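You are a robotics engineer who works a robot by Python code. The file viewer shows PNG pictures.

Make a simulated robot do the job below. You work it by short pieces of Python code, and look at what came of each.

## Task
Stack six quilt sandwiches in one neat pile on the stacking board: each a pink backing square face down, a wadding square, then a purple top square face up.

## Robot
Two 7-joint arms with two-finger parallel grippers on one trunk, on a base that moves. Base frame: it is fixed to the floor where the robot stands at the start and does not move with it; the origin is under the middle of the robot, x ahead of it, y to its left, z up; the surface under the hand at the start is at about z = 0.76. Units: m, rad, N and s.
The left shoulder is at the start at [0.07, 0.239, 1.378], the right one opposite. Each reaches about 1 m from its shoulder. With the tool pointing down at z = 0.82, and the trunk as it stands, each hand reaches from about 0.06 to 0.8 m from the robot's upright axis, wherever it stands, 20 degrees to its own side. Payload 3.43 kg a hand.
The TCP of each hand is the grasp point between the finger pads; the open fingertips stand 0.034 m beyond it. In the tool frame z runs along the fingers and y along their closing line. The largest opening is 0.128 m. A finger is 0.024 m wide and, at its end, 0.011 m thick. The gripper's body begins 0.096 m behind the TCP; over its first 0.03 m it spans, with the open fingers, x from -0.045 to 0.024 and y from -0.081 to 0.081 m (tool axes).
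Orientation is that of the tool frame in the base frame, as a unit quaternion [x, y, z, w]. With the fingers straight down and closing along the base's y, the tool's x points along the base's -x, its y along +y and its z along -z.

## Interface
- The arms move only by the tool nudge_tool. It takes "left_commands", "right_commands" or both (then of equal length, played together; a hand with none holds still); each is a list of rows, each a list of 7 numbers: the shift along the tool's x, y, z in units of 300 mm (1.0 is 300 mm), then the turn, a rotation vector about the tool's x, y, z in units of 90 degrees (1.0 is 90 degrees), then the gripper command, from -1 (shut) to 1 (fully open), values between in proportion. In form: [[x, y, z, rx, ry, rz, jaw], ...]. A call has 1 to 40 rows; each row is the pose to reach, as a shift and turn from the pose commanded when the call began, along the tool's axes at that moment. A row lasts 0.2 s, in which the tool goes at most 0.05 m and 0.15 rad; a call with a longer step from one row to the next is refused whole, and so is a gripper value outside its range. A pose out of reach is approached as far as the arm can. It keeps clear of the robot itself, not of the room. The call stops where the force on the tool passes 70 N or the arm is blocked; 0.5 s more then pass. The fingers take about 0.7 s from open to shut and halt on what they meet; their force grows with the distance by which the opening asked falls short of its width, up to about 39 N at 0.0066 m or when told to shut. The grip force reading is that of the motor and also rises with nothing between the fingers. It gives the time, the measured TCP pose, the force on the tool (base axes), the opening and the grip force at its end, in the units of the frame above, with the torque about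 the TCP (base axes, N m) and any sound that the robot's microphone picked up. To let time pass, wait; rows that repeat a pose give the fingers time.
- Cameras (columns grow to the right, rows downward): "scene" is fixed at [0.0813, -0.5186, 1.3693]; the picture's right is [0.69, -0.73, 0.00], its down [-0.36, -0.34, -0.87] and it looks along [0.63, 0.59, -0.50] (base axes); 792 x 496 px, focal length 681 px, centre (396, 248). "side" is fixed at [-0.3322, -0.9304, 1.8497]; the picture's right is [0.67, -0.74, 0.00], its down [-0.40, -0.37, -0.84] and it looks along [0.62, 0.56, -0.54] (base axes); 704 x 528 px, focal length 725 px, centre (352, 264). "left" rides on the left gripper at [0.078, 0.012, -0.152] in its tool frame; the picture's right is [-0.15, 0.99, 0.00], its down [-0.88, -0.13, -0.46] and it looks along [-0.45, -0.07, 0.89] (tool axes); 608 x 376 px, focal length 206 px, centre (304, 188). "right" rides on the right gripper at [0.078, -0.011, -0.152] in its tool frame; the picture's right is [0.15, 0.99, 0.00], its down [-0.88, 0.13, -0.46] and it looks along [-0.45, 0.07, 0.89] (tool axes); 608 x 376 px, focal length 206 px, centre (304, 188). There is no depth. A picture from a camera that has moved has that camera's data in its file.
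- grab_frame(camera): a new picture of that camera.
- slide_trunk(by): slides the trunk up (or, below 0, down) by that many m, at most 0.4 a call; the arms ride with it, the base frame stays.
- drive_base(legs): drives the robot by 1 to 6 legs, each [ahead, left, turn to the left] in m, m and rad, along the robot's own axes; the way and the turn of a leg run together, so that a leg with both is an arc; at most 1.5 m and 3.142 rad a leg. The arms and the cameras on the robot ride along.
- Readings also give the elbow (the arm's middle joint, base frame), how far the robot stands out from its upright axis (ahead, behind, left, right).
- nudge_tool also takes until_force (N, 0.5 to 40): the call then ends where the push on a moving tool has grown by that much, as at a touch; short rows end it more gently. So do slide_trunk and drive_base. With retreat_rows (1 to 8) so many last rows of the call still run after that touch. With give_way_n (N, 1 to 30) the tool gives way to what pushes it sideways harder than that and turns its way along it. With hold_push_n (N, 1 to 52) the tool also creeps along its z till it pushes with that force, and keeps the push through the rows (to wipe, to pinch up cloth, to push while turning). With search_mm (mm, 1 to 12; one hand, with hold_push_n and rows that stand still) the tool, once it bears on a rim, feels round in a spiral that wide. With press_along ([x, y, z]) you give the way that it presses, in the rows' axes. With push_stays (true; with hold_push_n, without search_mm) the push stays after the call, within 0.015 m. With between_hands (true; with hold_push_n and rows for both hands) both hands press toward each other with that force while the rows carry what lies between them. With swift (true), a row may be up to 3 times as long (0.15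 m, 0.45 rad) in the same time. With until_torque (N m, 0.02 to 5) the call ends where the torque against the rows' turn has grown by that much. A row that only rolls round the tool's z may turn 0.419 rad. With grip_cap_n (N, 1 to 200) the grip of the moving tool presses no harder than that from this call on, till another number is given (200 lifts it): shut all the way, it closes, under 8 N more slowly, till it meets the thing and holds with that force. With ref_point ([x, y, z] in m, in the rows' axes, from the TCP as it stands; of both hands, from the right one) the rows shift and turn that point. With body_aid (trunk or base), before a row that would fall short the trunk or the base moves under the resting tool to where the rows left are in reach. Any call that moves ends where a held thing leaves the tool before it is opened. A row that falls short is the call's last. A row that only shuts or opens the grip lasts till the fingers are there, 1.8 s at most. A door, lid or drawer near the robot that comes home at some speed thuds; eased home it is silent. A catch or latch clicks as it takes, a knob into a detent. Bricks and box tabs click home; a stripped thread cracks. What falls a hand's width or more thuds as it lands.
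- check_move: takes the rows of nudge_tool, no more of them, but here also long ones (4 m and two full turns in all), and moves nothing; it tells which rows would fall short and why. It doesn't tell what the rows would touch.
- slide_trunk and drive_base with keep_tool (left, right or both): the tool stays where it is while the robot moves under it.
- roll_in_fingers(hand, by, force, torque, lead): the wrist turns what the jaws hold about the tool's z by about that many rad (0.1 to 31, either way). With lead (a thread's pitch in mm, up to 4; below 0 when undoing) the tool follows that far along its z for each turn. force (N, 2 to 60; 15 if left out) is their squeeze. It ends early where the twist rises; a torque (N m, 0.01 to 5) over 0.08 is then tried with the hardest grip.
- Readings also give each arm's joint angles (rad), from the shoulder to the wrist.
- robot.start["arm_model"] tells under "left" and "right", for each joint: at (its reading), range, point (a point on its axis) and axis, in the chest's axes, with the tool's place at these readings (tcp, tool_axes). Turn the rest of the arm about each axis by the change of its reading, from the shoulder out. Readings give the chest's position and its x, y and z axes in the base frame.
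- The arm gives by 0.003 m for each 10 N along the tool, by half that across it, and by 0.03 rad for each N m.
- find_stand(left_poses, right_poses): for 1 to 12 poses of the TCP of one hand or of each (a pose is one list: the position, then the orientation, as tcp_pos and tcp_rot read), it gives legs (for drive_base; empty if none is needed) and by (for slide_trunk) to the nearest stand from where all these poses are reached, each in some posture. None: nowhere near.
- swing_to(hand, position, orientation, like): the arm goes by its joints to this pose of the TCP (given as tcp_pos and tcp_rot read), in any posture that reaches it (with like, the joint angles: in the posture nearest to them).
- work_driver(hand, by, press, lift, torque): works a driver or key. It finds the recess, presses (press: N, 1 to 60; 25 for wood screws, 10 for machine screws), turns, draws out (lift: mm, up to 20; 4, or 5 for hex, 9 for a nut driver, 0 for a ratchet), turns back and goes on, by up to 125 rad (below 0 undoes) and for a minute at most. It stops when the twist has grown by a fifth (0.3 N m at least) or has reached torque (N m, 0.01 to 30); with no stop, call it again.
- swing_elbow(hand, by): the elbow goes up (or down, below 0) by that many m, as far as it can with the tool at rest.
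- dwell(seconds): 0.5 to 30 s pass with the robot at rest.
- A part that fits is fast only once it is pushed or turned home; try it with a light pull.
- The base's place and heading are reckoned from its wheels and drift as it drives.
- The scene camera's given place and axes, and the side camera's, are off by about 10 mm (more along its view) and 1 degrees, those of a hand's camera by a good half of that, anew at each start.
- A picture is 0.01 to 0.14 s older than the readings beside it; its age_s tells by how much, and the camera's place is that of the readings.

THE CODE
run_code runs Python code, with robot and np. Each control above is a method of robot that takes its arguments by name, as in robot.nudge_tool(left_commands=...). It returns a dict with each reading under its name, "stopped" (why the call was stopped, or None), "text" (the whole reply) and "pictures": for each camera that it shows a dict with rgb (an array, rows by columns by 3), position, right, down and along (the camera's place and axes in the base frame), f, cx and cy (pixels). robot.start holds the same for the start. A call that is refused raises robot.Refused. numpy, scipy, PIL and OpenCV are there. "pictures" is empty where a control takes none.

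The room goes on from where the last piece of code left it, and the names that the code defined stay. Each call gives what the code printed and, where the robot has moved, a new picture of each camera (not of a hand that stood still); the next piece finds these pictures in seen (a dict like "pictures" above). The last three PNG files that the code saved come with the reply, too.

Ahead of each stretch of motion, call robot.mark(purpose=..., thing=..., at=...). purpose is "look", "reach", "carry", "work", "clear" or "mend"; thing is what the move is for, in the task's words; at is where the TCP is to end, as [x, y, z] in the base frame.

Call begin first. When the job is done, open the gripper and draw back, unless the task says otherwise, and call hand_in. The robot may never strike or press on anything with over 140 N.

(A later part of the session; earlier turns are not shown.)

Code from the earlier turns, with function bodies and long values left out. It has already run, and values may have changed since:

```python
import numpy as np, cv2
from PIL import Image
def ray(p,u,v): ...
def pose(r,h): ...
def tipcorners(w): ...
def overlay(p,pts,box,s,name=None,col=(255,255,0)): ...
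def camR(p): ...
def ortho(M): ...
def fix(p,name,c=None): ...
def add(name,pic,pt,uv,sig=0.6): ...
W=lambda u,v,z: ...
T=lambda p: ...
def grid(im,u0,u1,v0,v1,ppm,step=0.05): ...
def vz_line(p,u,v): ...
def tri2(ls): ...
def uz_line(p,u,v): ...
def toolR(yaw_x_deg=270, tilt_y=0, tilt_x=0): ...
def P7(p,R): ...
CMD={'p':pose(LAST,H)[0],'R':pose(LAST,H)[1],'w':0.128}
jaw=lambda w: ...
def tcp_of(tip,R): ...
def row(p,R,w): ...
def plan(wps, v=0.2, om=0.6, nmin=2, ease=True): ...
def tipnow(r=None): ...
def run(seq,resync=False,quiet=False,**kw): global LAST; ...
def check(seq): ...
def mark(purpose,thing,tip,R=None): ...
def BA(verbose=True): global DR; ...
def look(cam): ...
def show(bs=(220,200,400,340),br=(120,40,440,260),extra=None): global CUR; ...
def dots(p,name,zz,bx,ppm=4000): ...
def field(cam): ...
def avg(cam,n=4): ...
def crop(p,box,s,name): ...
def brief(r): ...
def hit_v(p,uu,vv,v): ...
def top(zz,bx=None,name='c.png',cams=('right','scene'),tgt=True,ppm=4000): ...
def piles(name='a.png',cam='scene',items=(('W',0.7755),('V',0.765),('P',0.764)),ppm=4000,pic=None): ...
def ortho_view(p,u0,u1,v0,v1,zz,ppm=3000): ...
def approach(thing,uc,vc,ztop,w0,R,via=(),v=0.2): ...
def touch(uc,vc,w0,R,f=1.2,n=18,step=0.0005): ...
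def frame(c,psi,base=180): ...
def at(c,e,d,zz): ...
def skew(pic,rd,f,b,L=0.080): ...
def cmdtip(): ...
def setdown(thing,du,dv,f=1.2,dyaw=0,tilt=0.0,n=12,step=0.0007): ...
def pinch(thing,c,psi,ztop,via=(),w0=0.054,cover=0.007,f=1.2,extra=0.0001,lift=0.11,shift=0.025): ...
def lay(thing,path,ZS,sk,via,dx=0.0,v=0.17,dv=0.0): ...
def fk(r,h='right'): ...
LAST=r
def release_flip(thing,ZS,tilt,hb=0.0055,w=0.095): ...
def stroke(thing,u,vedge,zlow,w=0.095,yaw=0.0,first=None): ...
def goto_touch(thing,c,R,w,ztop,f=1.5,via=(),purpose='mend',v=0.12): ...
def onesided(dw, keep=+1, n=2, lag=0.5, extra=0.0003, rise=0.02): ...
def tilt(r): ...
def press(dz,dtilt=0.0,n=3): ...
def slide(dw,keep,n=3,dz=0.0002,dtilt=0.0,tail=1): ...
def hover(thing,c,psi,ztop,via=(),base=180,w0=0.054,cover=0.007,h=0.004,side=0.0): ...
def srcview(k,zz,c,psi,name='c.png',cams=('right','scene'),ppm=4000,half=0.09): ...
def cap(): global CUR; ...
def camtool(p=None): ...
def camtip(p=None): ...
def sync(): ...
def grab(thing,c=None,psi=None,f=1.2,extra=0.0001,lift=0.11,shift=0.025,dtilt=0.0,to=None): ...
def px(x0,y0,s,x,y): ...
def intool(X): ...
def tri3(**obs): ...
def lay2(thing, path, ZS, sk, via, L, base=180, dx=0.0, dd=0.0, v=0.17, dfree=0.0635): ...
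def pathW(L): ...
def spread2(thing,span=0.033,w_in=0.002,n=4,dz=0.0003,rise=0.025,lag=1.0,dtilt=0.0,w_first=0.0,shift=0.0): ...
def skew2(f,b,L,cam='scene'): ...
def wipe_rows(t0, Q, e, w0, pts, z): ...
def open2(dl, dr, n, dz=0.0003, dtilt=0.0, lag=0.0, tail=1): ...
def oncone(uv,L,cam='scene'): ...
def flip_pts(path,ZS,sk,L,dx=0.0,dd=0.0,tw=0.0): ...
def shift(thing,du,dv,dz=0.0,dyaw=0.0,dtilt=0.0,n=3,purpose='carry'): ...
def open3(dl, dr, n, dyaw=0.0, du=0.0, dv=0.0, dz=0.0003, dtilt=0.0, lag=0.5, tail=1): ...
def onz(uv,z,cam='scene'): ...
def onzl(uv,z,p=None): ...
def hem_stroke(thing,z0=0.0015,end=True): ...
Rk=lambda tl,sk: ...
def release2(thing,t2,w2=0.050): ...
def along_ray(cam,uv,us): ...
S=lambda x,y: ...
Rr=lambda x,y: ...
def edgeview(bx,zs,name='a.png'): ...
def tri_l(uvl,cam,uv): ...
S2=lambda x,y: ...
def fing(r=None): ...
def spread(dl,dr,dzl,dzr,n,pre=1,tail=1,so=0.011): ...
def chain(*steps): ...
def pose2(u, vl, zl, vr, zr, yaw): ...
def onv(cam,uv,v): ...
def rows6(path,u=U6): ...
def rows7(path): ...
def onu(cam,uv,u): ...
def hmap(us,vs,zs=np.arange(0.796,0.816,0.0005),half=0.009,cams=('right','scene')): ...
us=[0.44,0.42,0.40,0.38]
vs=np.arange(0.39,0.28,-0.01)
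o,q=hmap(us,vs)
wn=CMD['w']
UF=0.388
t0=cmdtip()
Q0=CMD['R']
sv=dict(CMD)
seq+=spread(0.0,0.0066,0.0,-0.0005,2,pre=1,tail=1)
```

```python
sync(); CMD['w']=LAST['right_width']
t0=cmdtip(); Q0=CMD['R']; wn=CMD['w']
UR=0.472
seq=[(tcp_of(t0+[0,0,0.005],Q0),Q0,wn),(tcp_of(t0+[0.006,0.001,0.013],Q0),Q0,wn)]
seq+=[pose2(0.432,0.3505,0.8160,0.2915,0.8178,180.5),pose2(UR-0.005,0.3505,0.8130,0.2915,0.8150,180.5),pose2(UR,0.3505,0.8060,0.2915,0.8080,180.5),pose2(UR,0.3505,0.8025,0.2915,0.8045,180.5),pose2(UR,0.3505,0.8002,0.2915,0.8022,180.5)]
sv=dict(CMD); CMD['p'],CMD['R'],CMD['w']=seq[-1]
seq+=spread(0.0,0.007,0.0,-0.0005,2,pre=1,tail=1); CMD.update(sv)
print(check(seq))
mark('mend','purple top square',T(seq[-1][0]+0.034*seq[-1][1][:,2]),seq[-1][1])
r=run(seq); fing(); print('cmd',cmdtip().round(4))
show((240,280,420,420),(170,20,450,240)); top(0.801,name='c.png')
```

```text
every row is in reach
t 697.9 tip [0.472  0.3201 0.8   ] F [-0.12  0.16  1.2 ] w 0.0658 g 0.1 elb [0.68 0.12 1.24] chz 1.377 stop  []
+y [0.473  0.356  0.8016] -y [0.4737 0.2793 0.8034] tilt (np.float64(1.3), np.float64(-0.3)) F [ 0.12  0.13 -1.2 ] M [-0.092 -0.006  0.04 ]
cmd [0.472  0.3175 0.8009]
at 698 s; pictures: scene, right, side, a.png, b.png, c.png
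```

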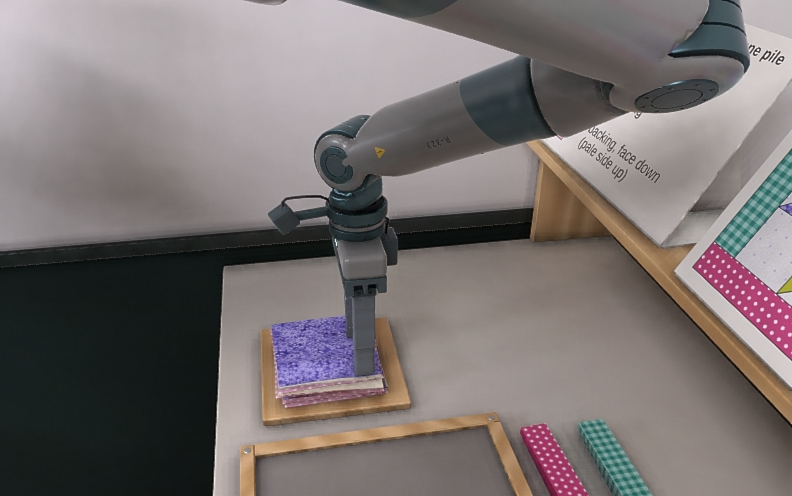

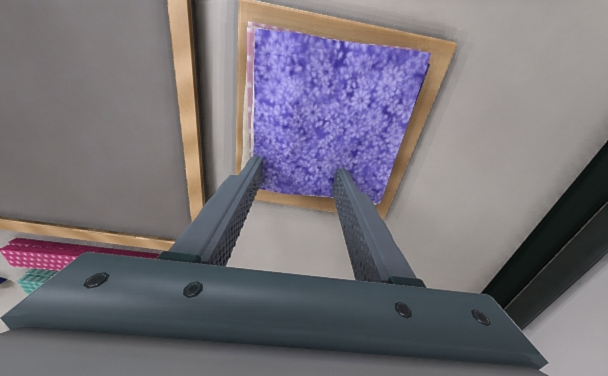

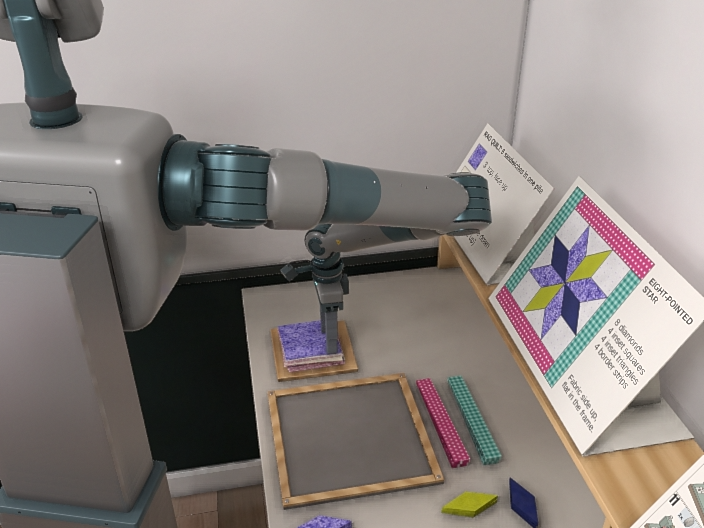

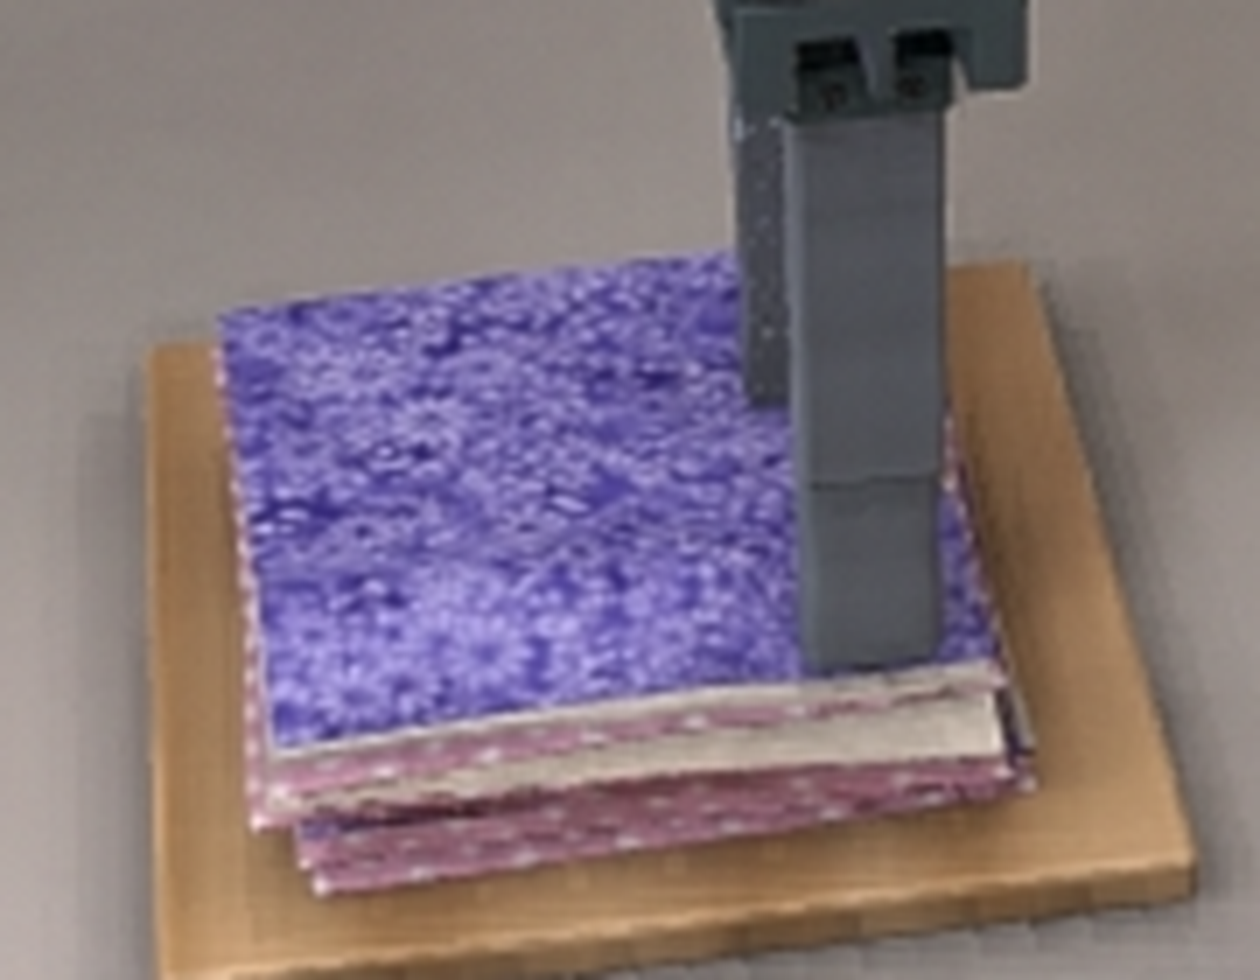

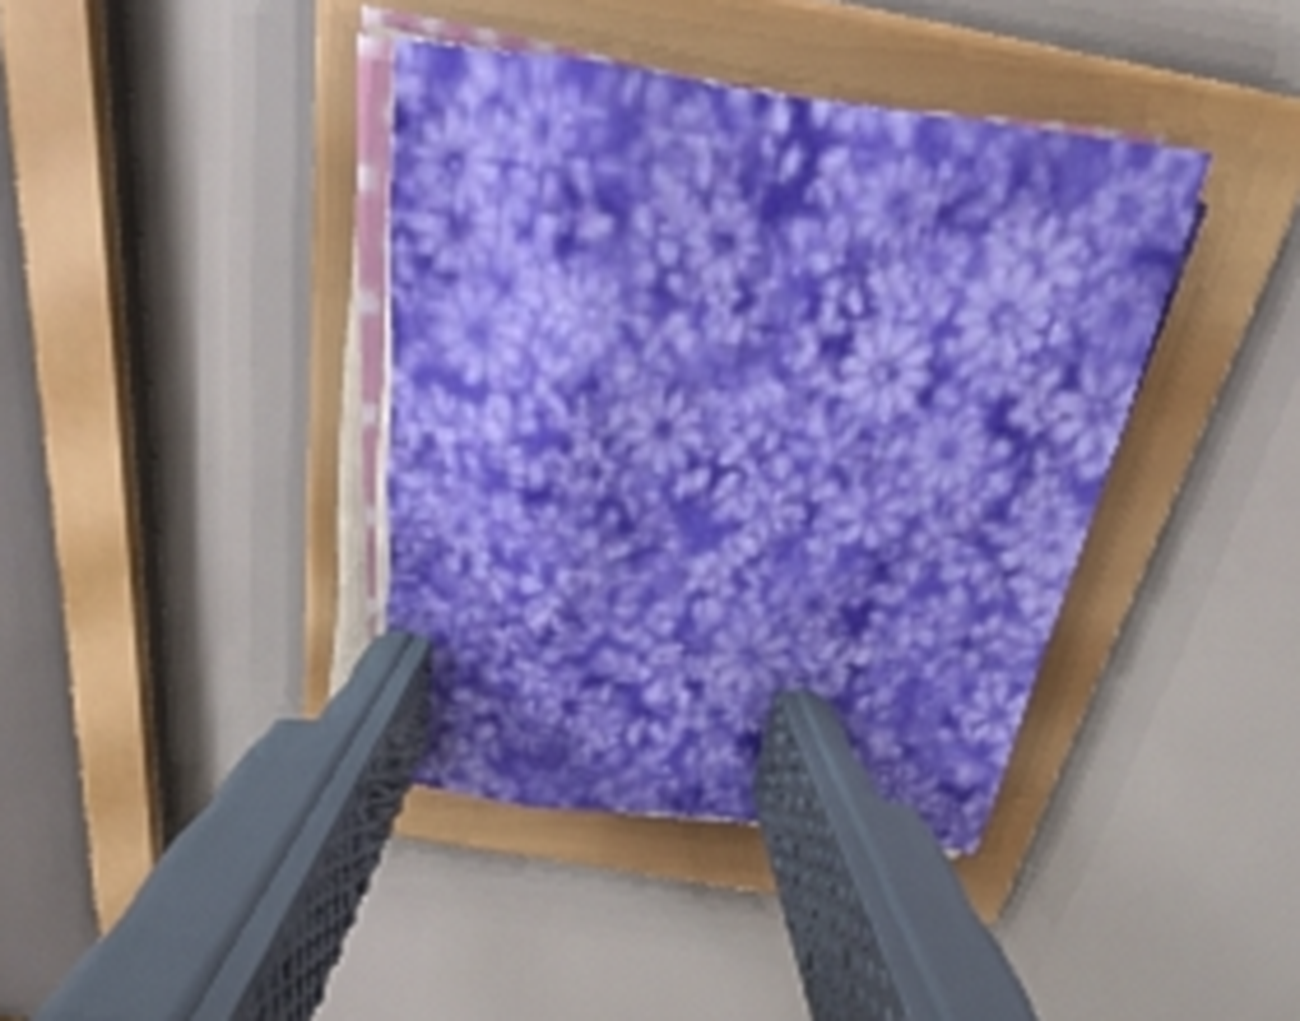

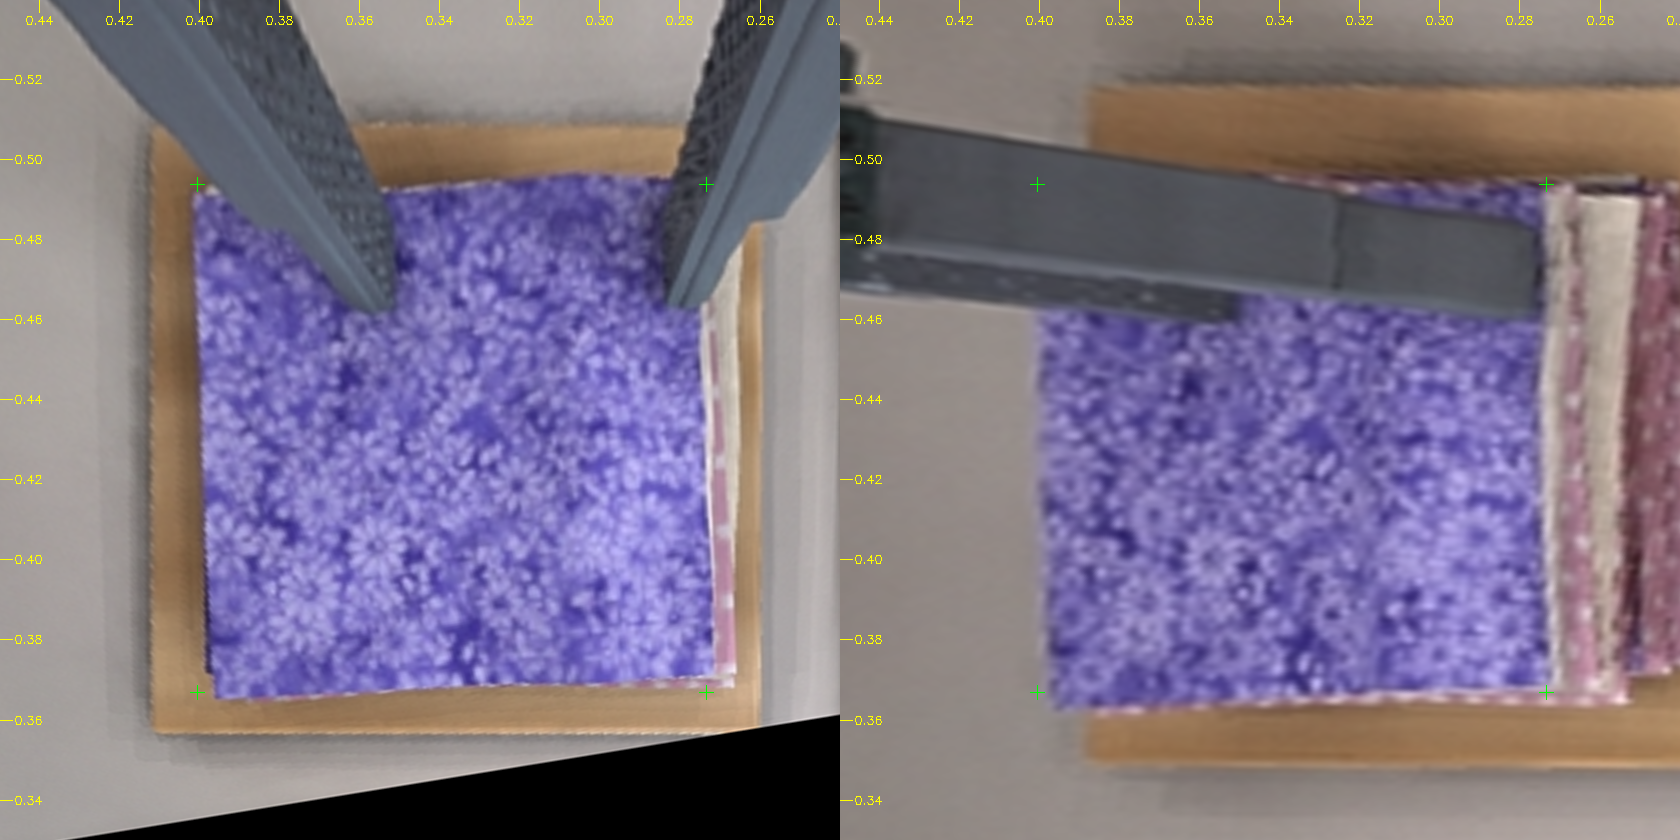

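```python
sync(); CMD['w']=LAST['right_width']
t0=cmdtip(); Q0=CMD['R']; wn=CMD['w']; Q=toolR(180.5)
seq=[(tcp_of(t0+[0,0,0.004],Q0),Q0,wn),(tcp_of(t0+[0,0,0.014],Q0),Q0,wn)]
sv=dict(CMD); CMD['p'],CMD['R'],CMD['w']=seq[-1]
tg=(0.468,0.318,0.868)
seq+=plan([(tg,Q,0.128)],v=0.1); CMD.update(sv)
print(len(seq),check(seq))
mark('clear','quilt sandwich pile',tg,Q)
r=run(seq); print(camtip().round(4))
CUR={c:avg(c,5) for c in ('scene','right','side','left')}
crop(CUR['scene'],(255,305,415,425),9,'a.png'); crop(CUR['left'],(0,110,90,240),9,'b.png'); top(0.801,name='c.png')
o,q=hmap([0.48,0.46,0.44,0.42,0.40,0.38],vs); print(vs.round(2)); print(((o-0.8)*1000).round(1)); print(q.round(2))
```

```text
5 every row is in reach
t 699.4 tip [0.4676 0.3214 0.8637] F [-0.66  0.38  0.6 ] w 0.1273 g 0.0 elb [0.7  0.1  1.27] chz 1.377 stop  []
[0.4681 0.3191 0.8662]
[0.39 0.38 0.37 0.36 0.35 0.34 0.33 0.32 0.31 0.3  0.29]
[[ 0.5  0.5  5.  15.5 -0.5  2.5 12.5 15.5  5.   3.5  1. ]
 [ 0.5  1.   1.   0.5  1.   1.   1.5  4.   5.5  4.5  2. ]
 [ 0.5  0.5  1.   1.   1.   1.   1.   2.5  5.5  5.   2.5]
 [ 0.5  0.5  1.   1.   1.   1.   1.   2.   5.5  5.   2. ]
 [ 1.   0.5  1.   0.5  1.   1.   1.   2.5  5.   5.   2. ]
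 [ 1.   0.5  1.   0.5  1.   1.   1.   2.5  5.   5.5  2. ]]
[[0.27 0.24 0.29 0.18 0.46 0.41 0.45 0.49 0.93 0.9  0.94]
 [0.96 0.96 0.95 0.91 0.78 0.82 0.68 0.74 0.92 0.68 0.94]
 [0.95 0.95 0.97 0.97 0.96 0.96 0.96 0.68 0.87 0.91 0.88]
 [0.97 0.97 0.96 0.95 0.94 0.92 0.93 0.64 0.8  0.85 0.93]
 [0.95 0.97 0.96 0.96 0.96 0.96 0.96 0.7  0.85 0.94 0.82]
 [0.97 0.96 0.98 0.96 0.97 0.98 0.95 0.73 0.81 0.89 0.79]]
at 699 s; pictures: scene, right, side, a.png, b.png, c.png
```

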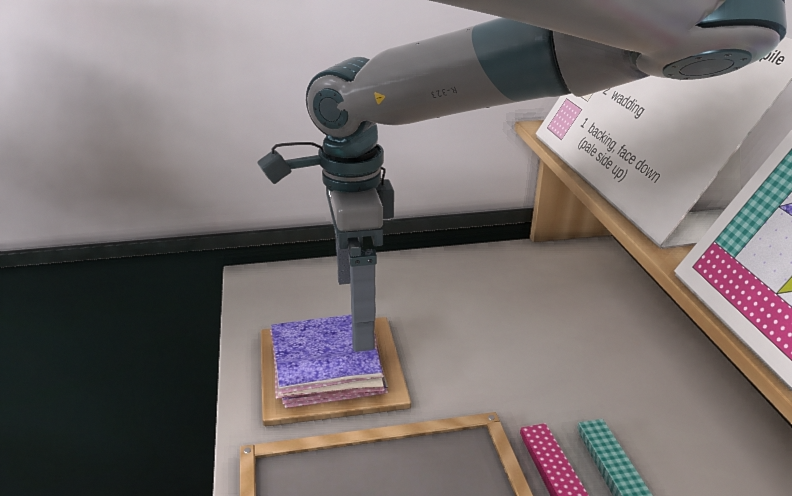

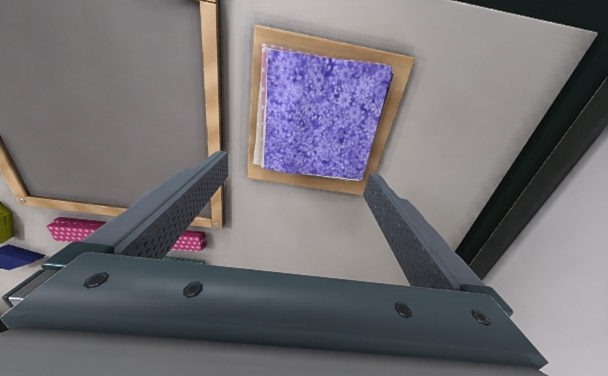

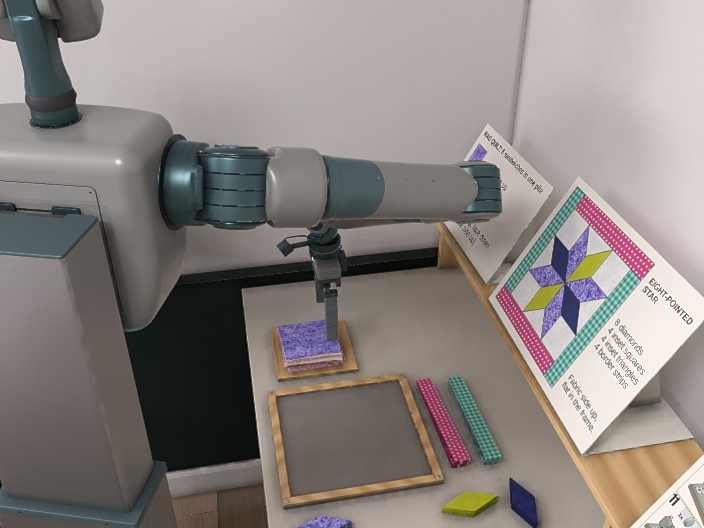

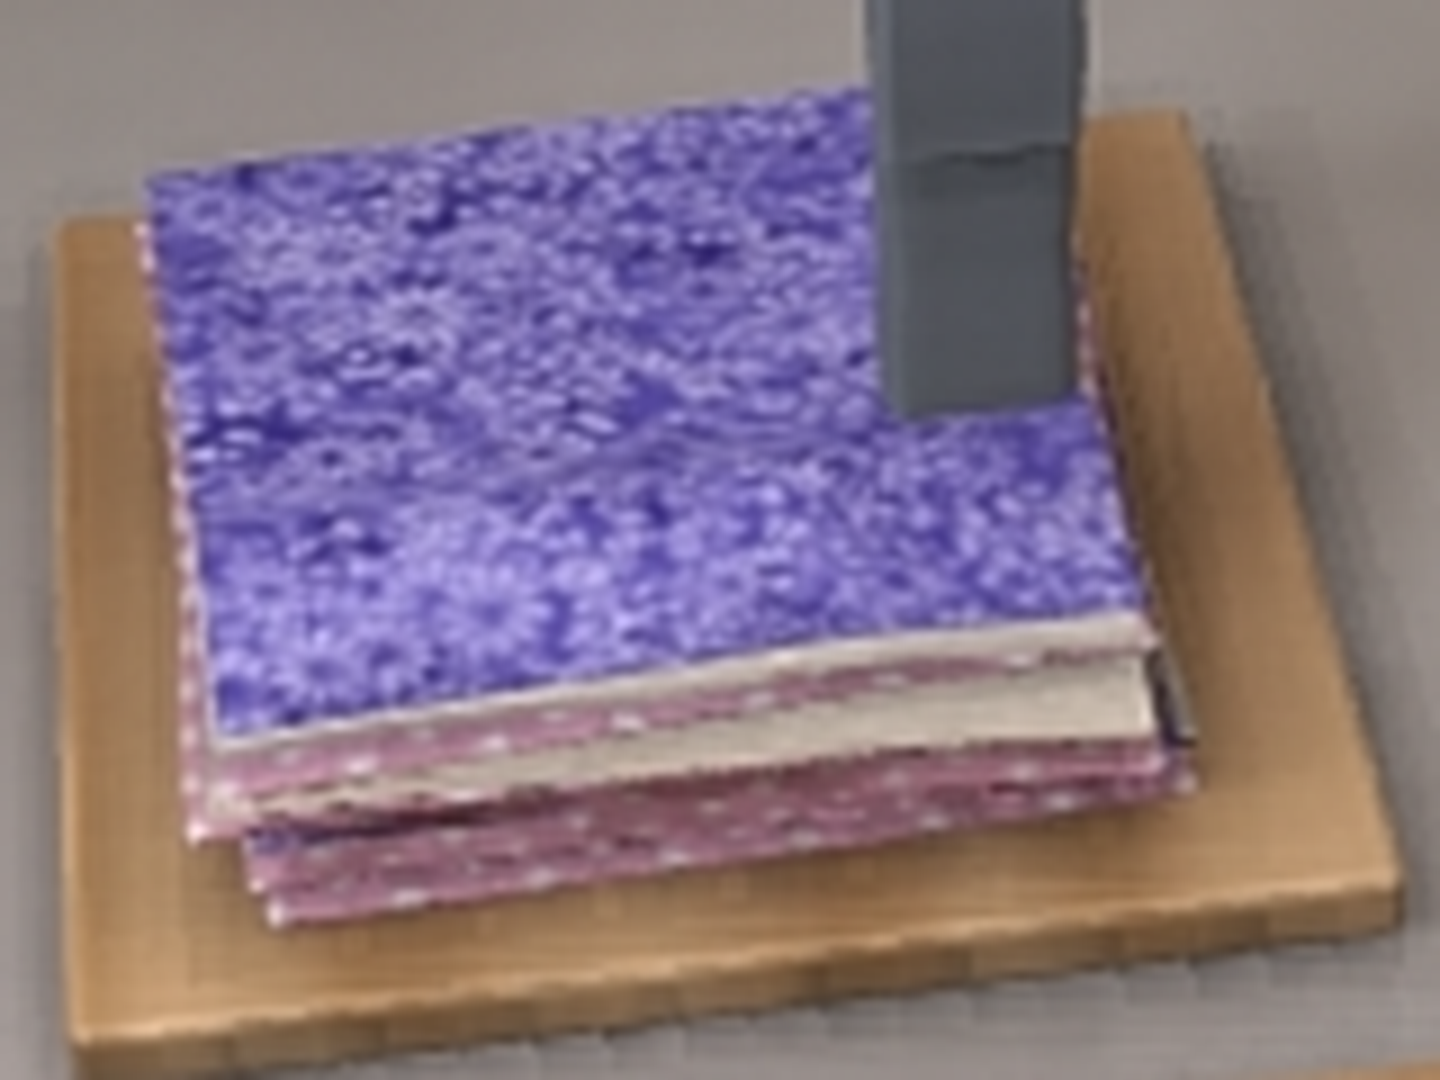

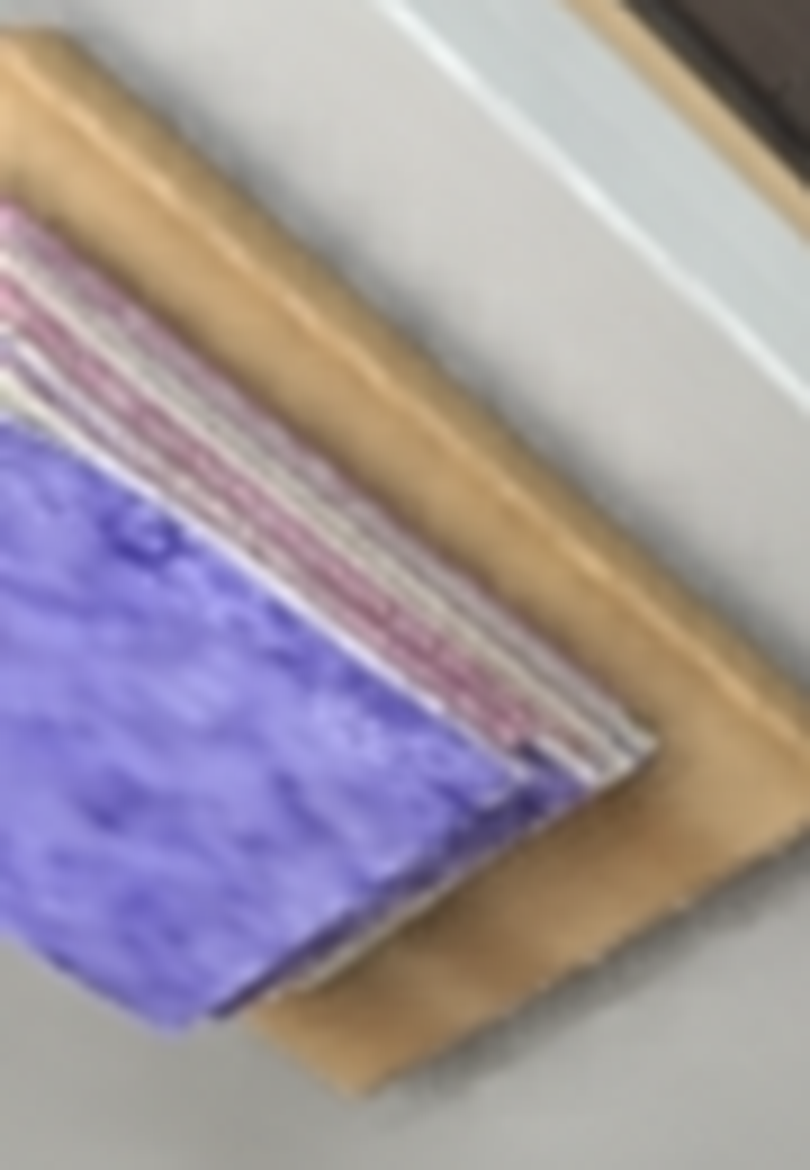

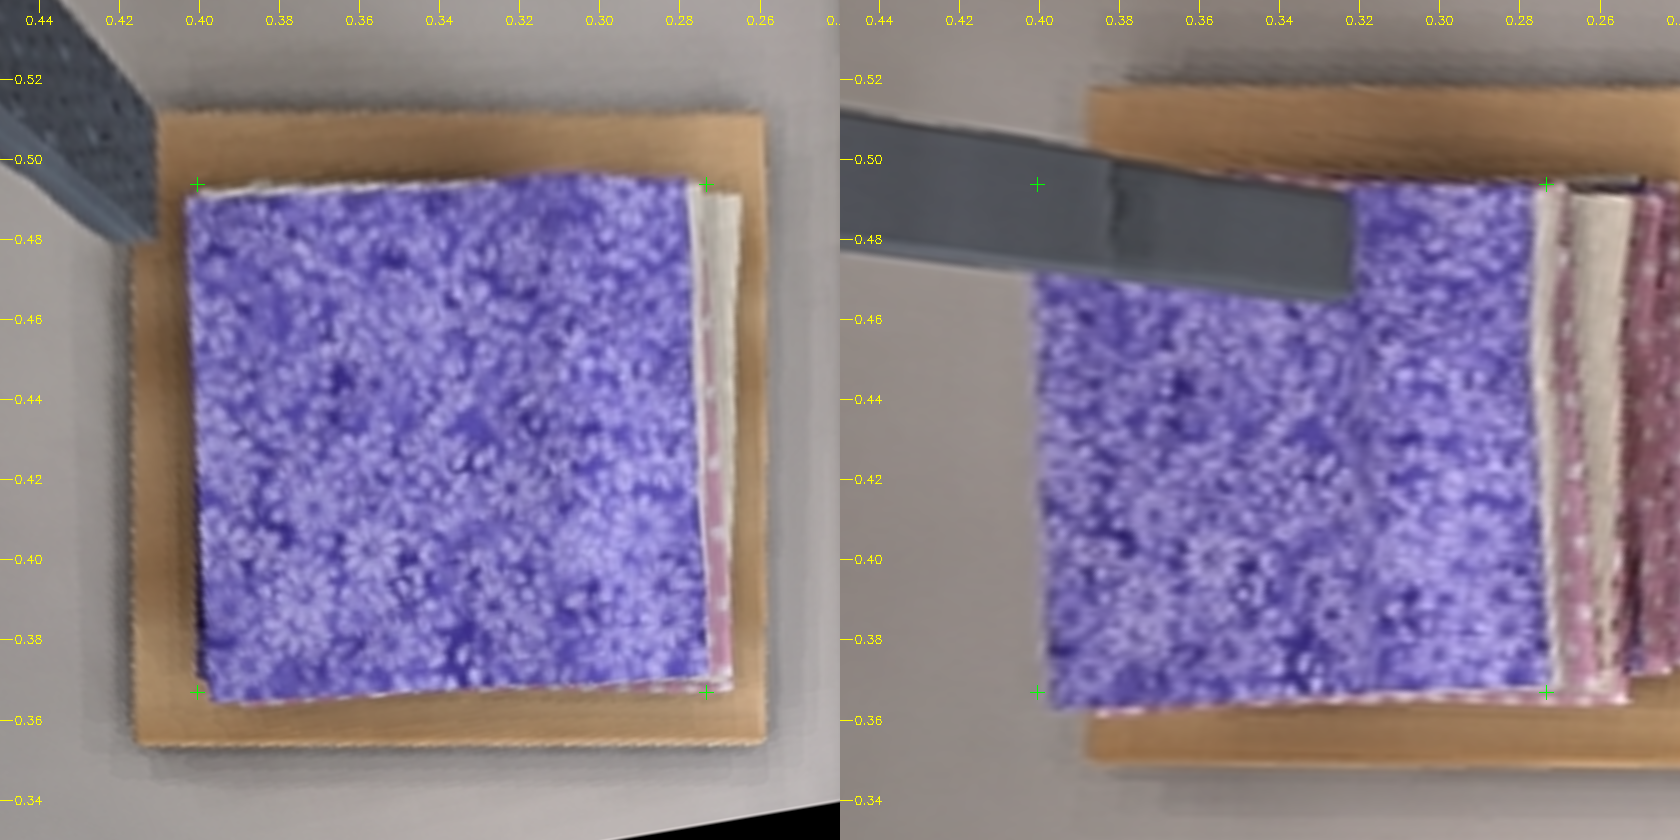

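```python
print('start right tcp',T(np.array(robot.start['right_tcp_pos'])).round(3) if 'right_tcp_pos' in robot.start else list(robot.start.keys()))
sync(); CMD['w']=0.128; Q=CMD['R']
tg=(0.36,0.17,1.0)
seq=plan([((0.44,0.28,0.935),Q,0.128),(tg,Q,0.128)],v=0.2)
txt=check(seq); print(len(seq),txt)
if 'every row' in txt:
    mark('clear','quilt sandwich pile',tg,Q); r=run(seq); print(camtip().round(4), r['left_width'])
CUR={c:avg(c,4) for c in ('scene','right','side','left')}
S0=robot.start['pictures']
Image.fromarray(np.vstack([S0['scene']['rgb'],CUR['scene']['rgb']])).save('a.png')
Image.fromarray(np.hstack([S0['side']['rgb'],CUR['side']['rgb']])).save('b.png')
crop(CUR['scene'],(255,305,415,425),9,'c.png')
```

```text
start right tcp [0.492 0.175 1.099]
6 right hand would fall short: row 4, 5, 6 (row 4: joint 4 at its end (1 is at the shoulder); short by 0.021 m and 0.0 rad; the last pose is in reach with the trunk moved by -0.35 m; with body_aid the robot looks for a place from which the rows are in reach)
at 699 s; pictures: scene, side, a.png, b.png, c.png
```

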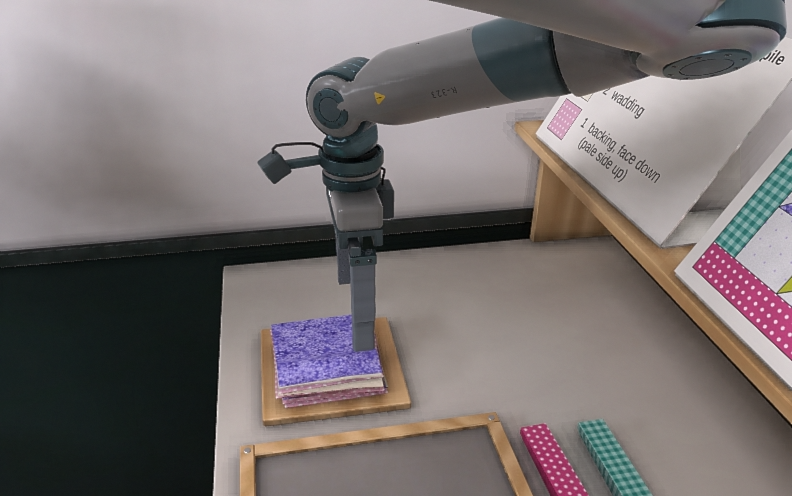

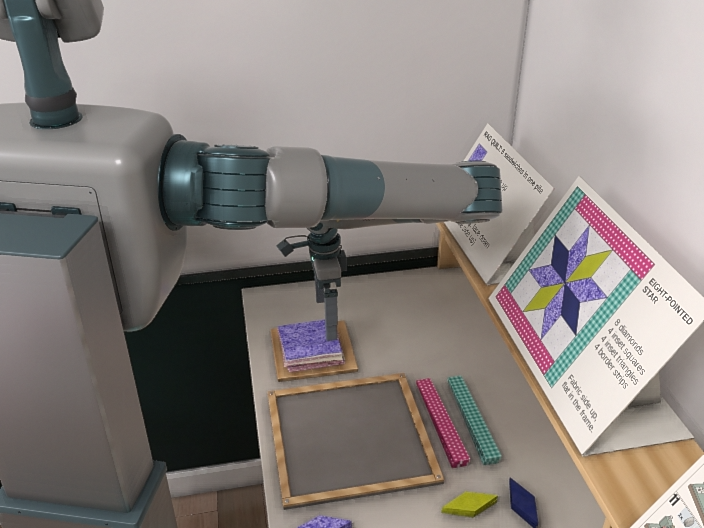

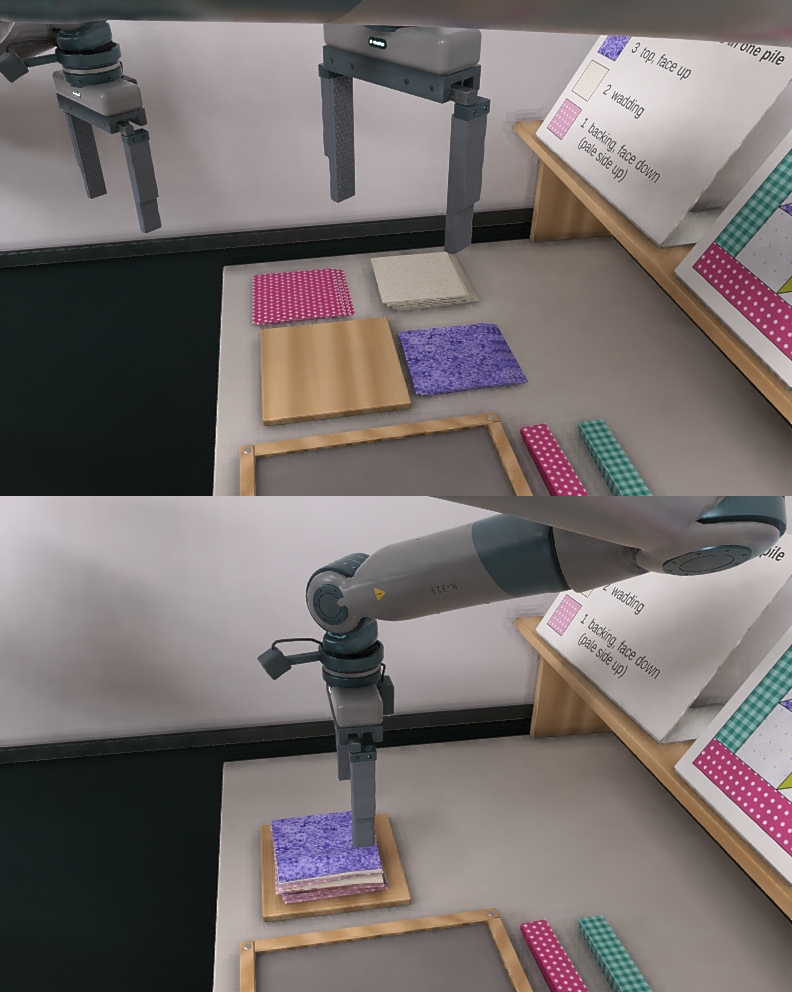

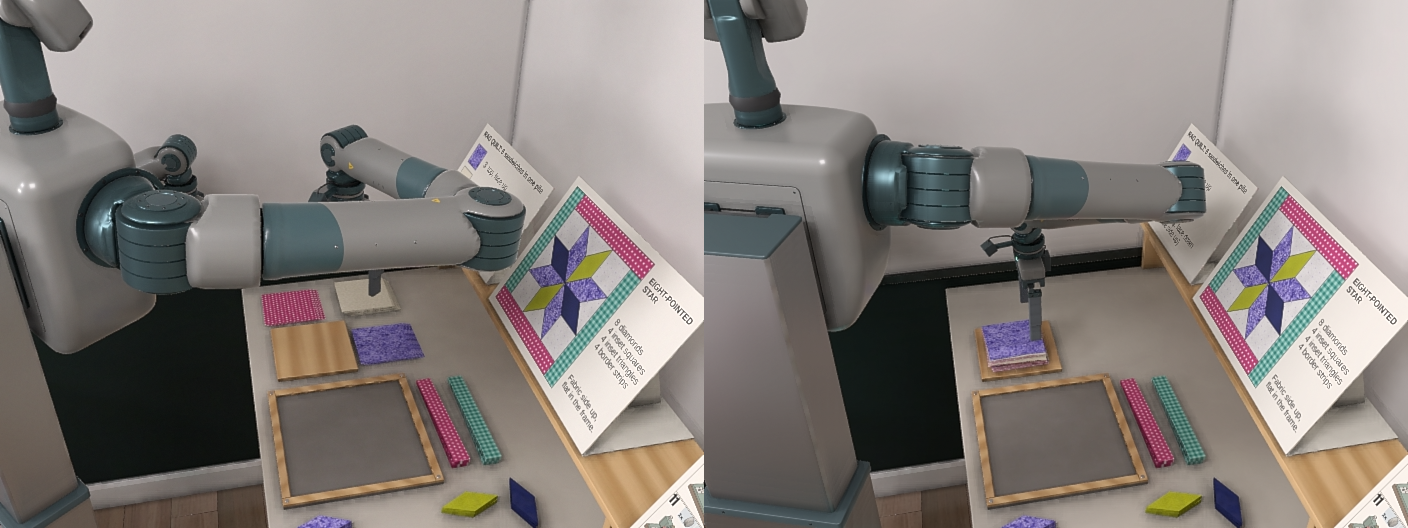

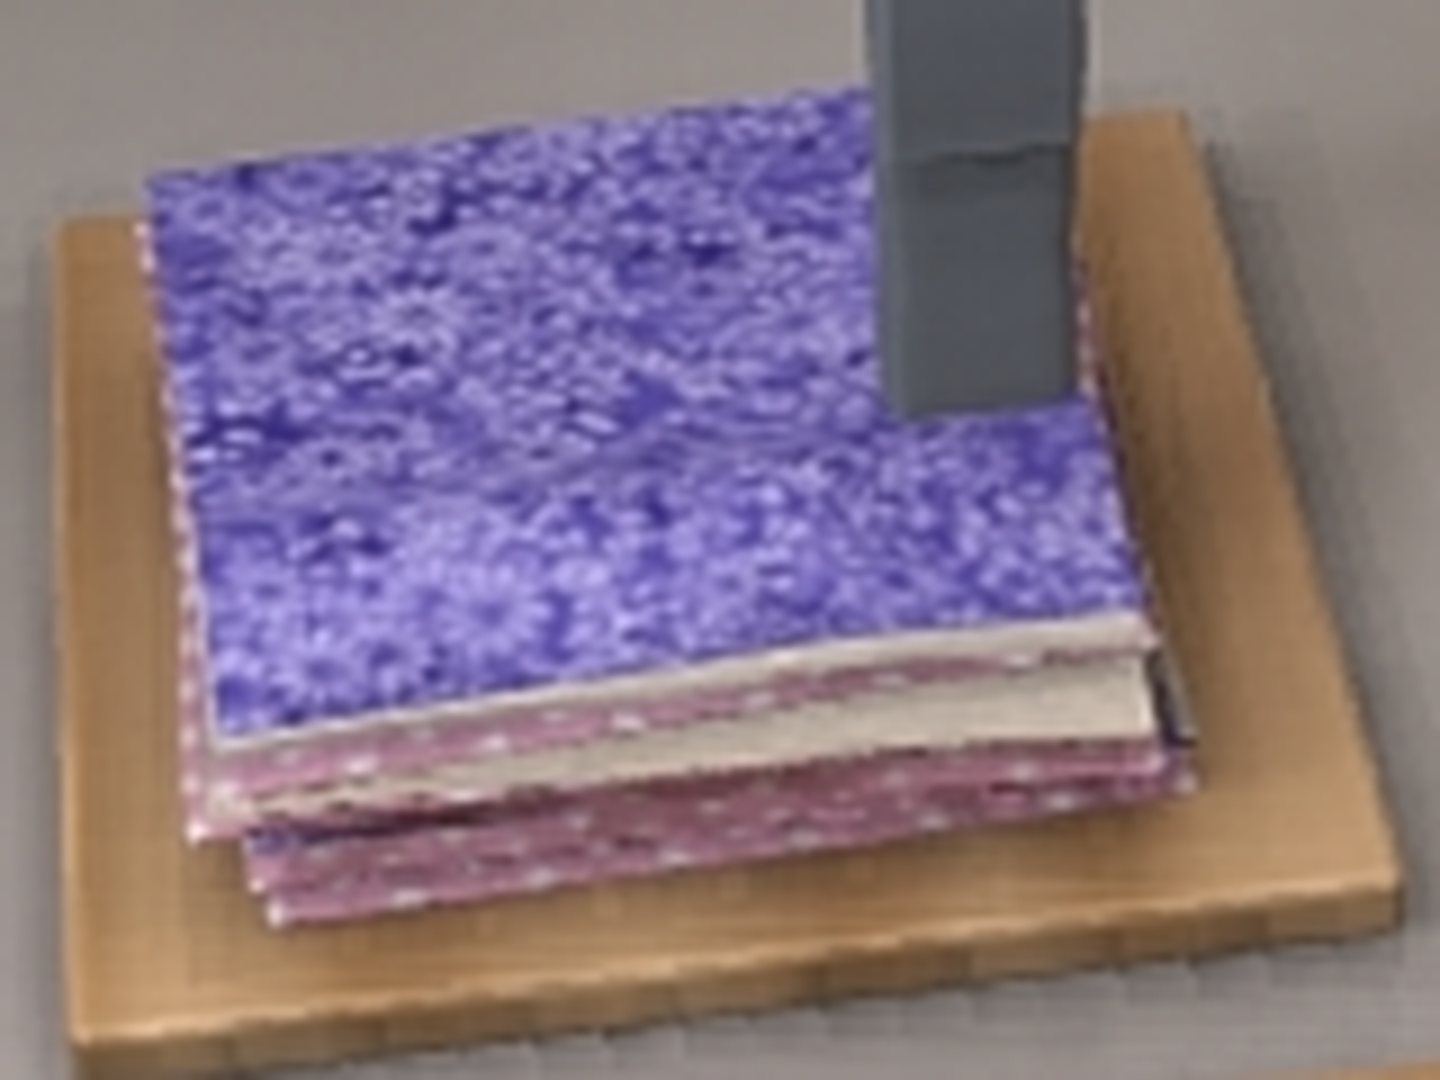

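```python
sync(); CMD['w']=0.128; Q=CMD['R']
best=None
for tg in [(0.48,0.24,1.0),(0.48,0.27,0.99),(0.47,0.30,0.99),(0.47,0.32,0.97)]:
    seq=plan([(tg,Q,0.128)],v=0.2); txt=check(seq); print(tg,len(seq),txt[:90])
    if 'every row' in txt: best=(tg,seq); break
if best:
    mark('clear','quilt sandwich pile',best[0],Q); r=run(best[1]); print(camtip().round(4),'left opening',r['left_width'],'left tcp',T(np.array(r['left_tcp_pos'])).round(3))
CUR={c:avg(c,4) for c in ('scene','right','side','left')}
crop(CUR['scene'],(255,305,415,425),9,'a.png'); top(0.801,name='c.png')
```

```text
(0.48, 0.24, 1.0) 4 every row is in reach
t 700.9 tip [0.4779 0.2408 0.9973] F [-0.44 -0.58  0.2 ] w 0.1273 g 0.0 elb [0.72 0.02 1.33] chz 1.3755 stop  []
[0.4771 0.2418 0.9985] left opening 0.1283 left tcp [-0.066  0.508  0.976]
at 701 s; pictures: scene, right, side, a.png, c.png
```

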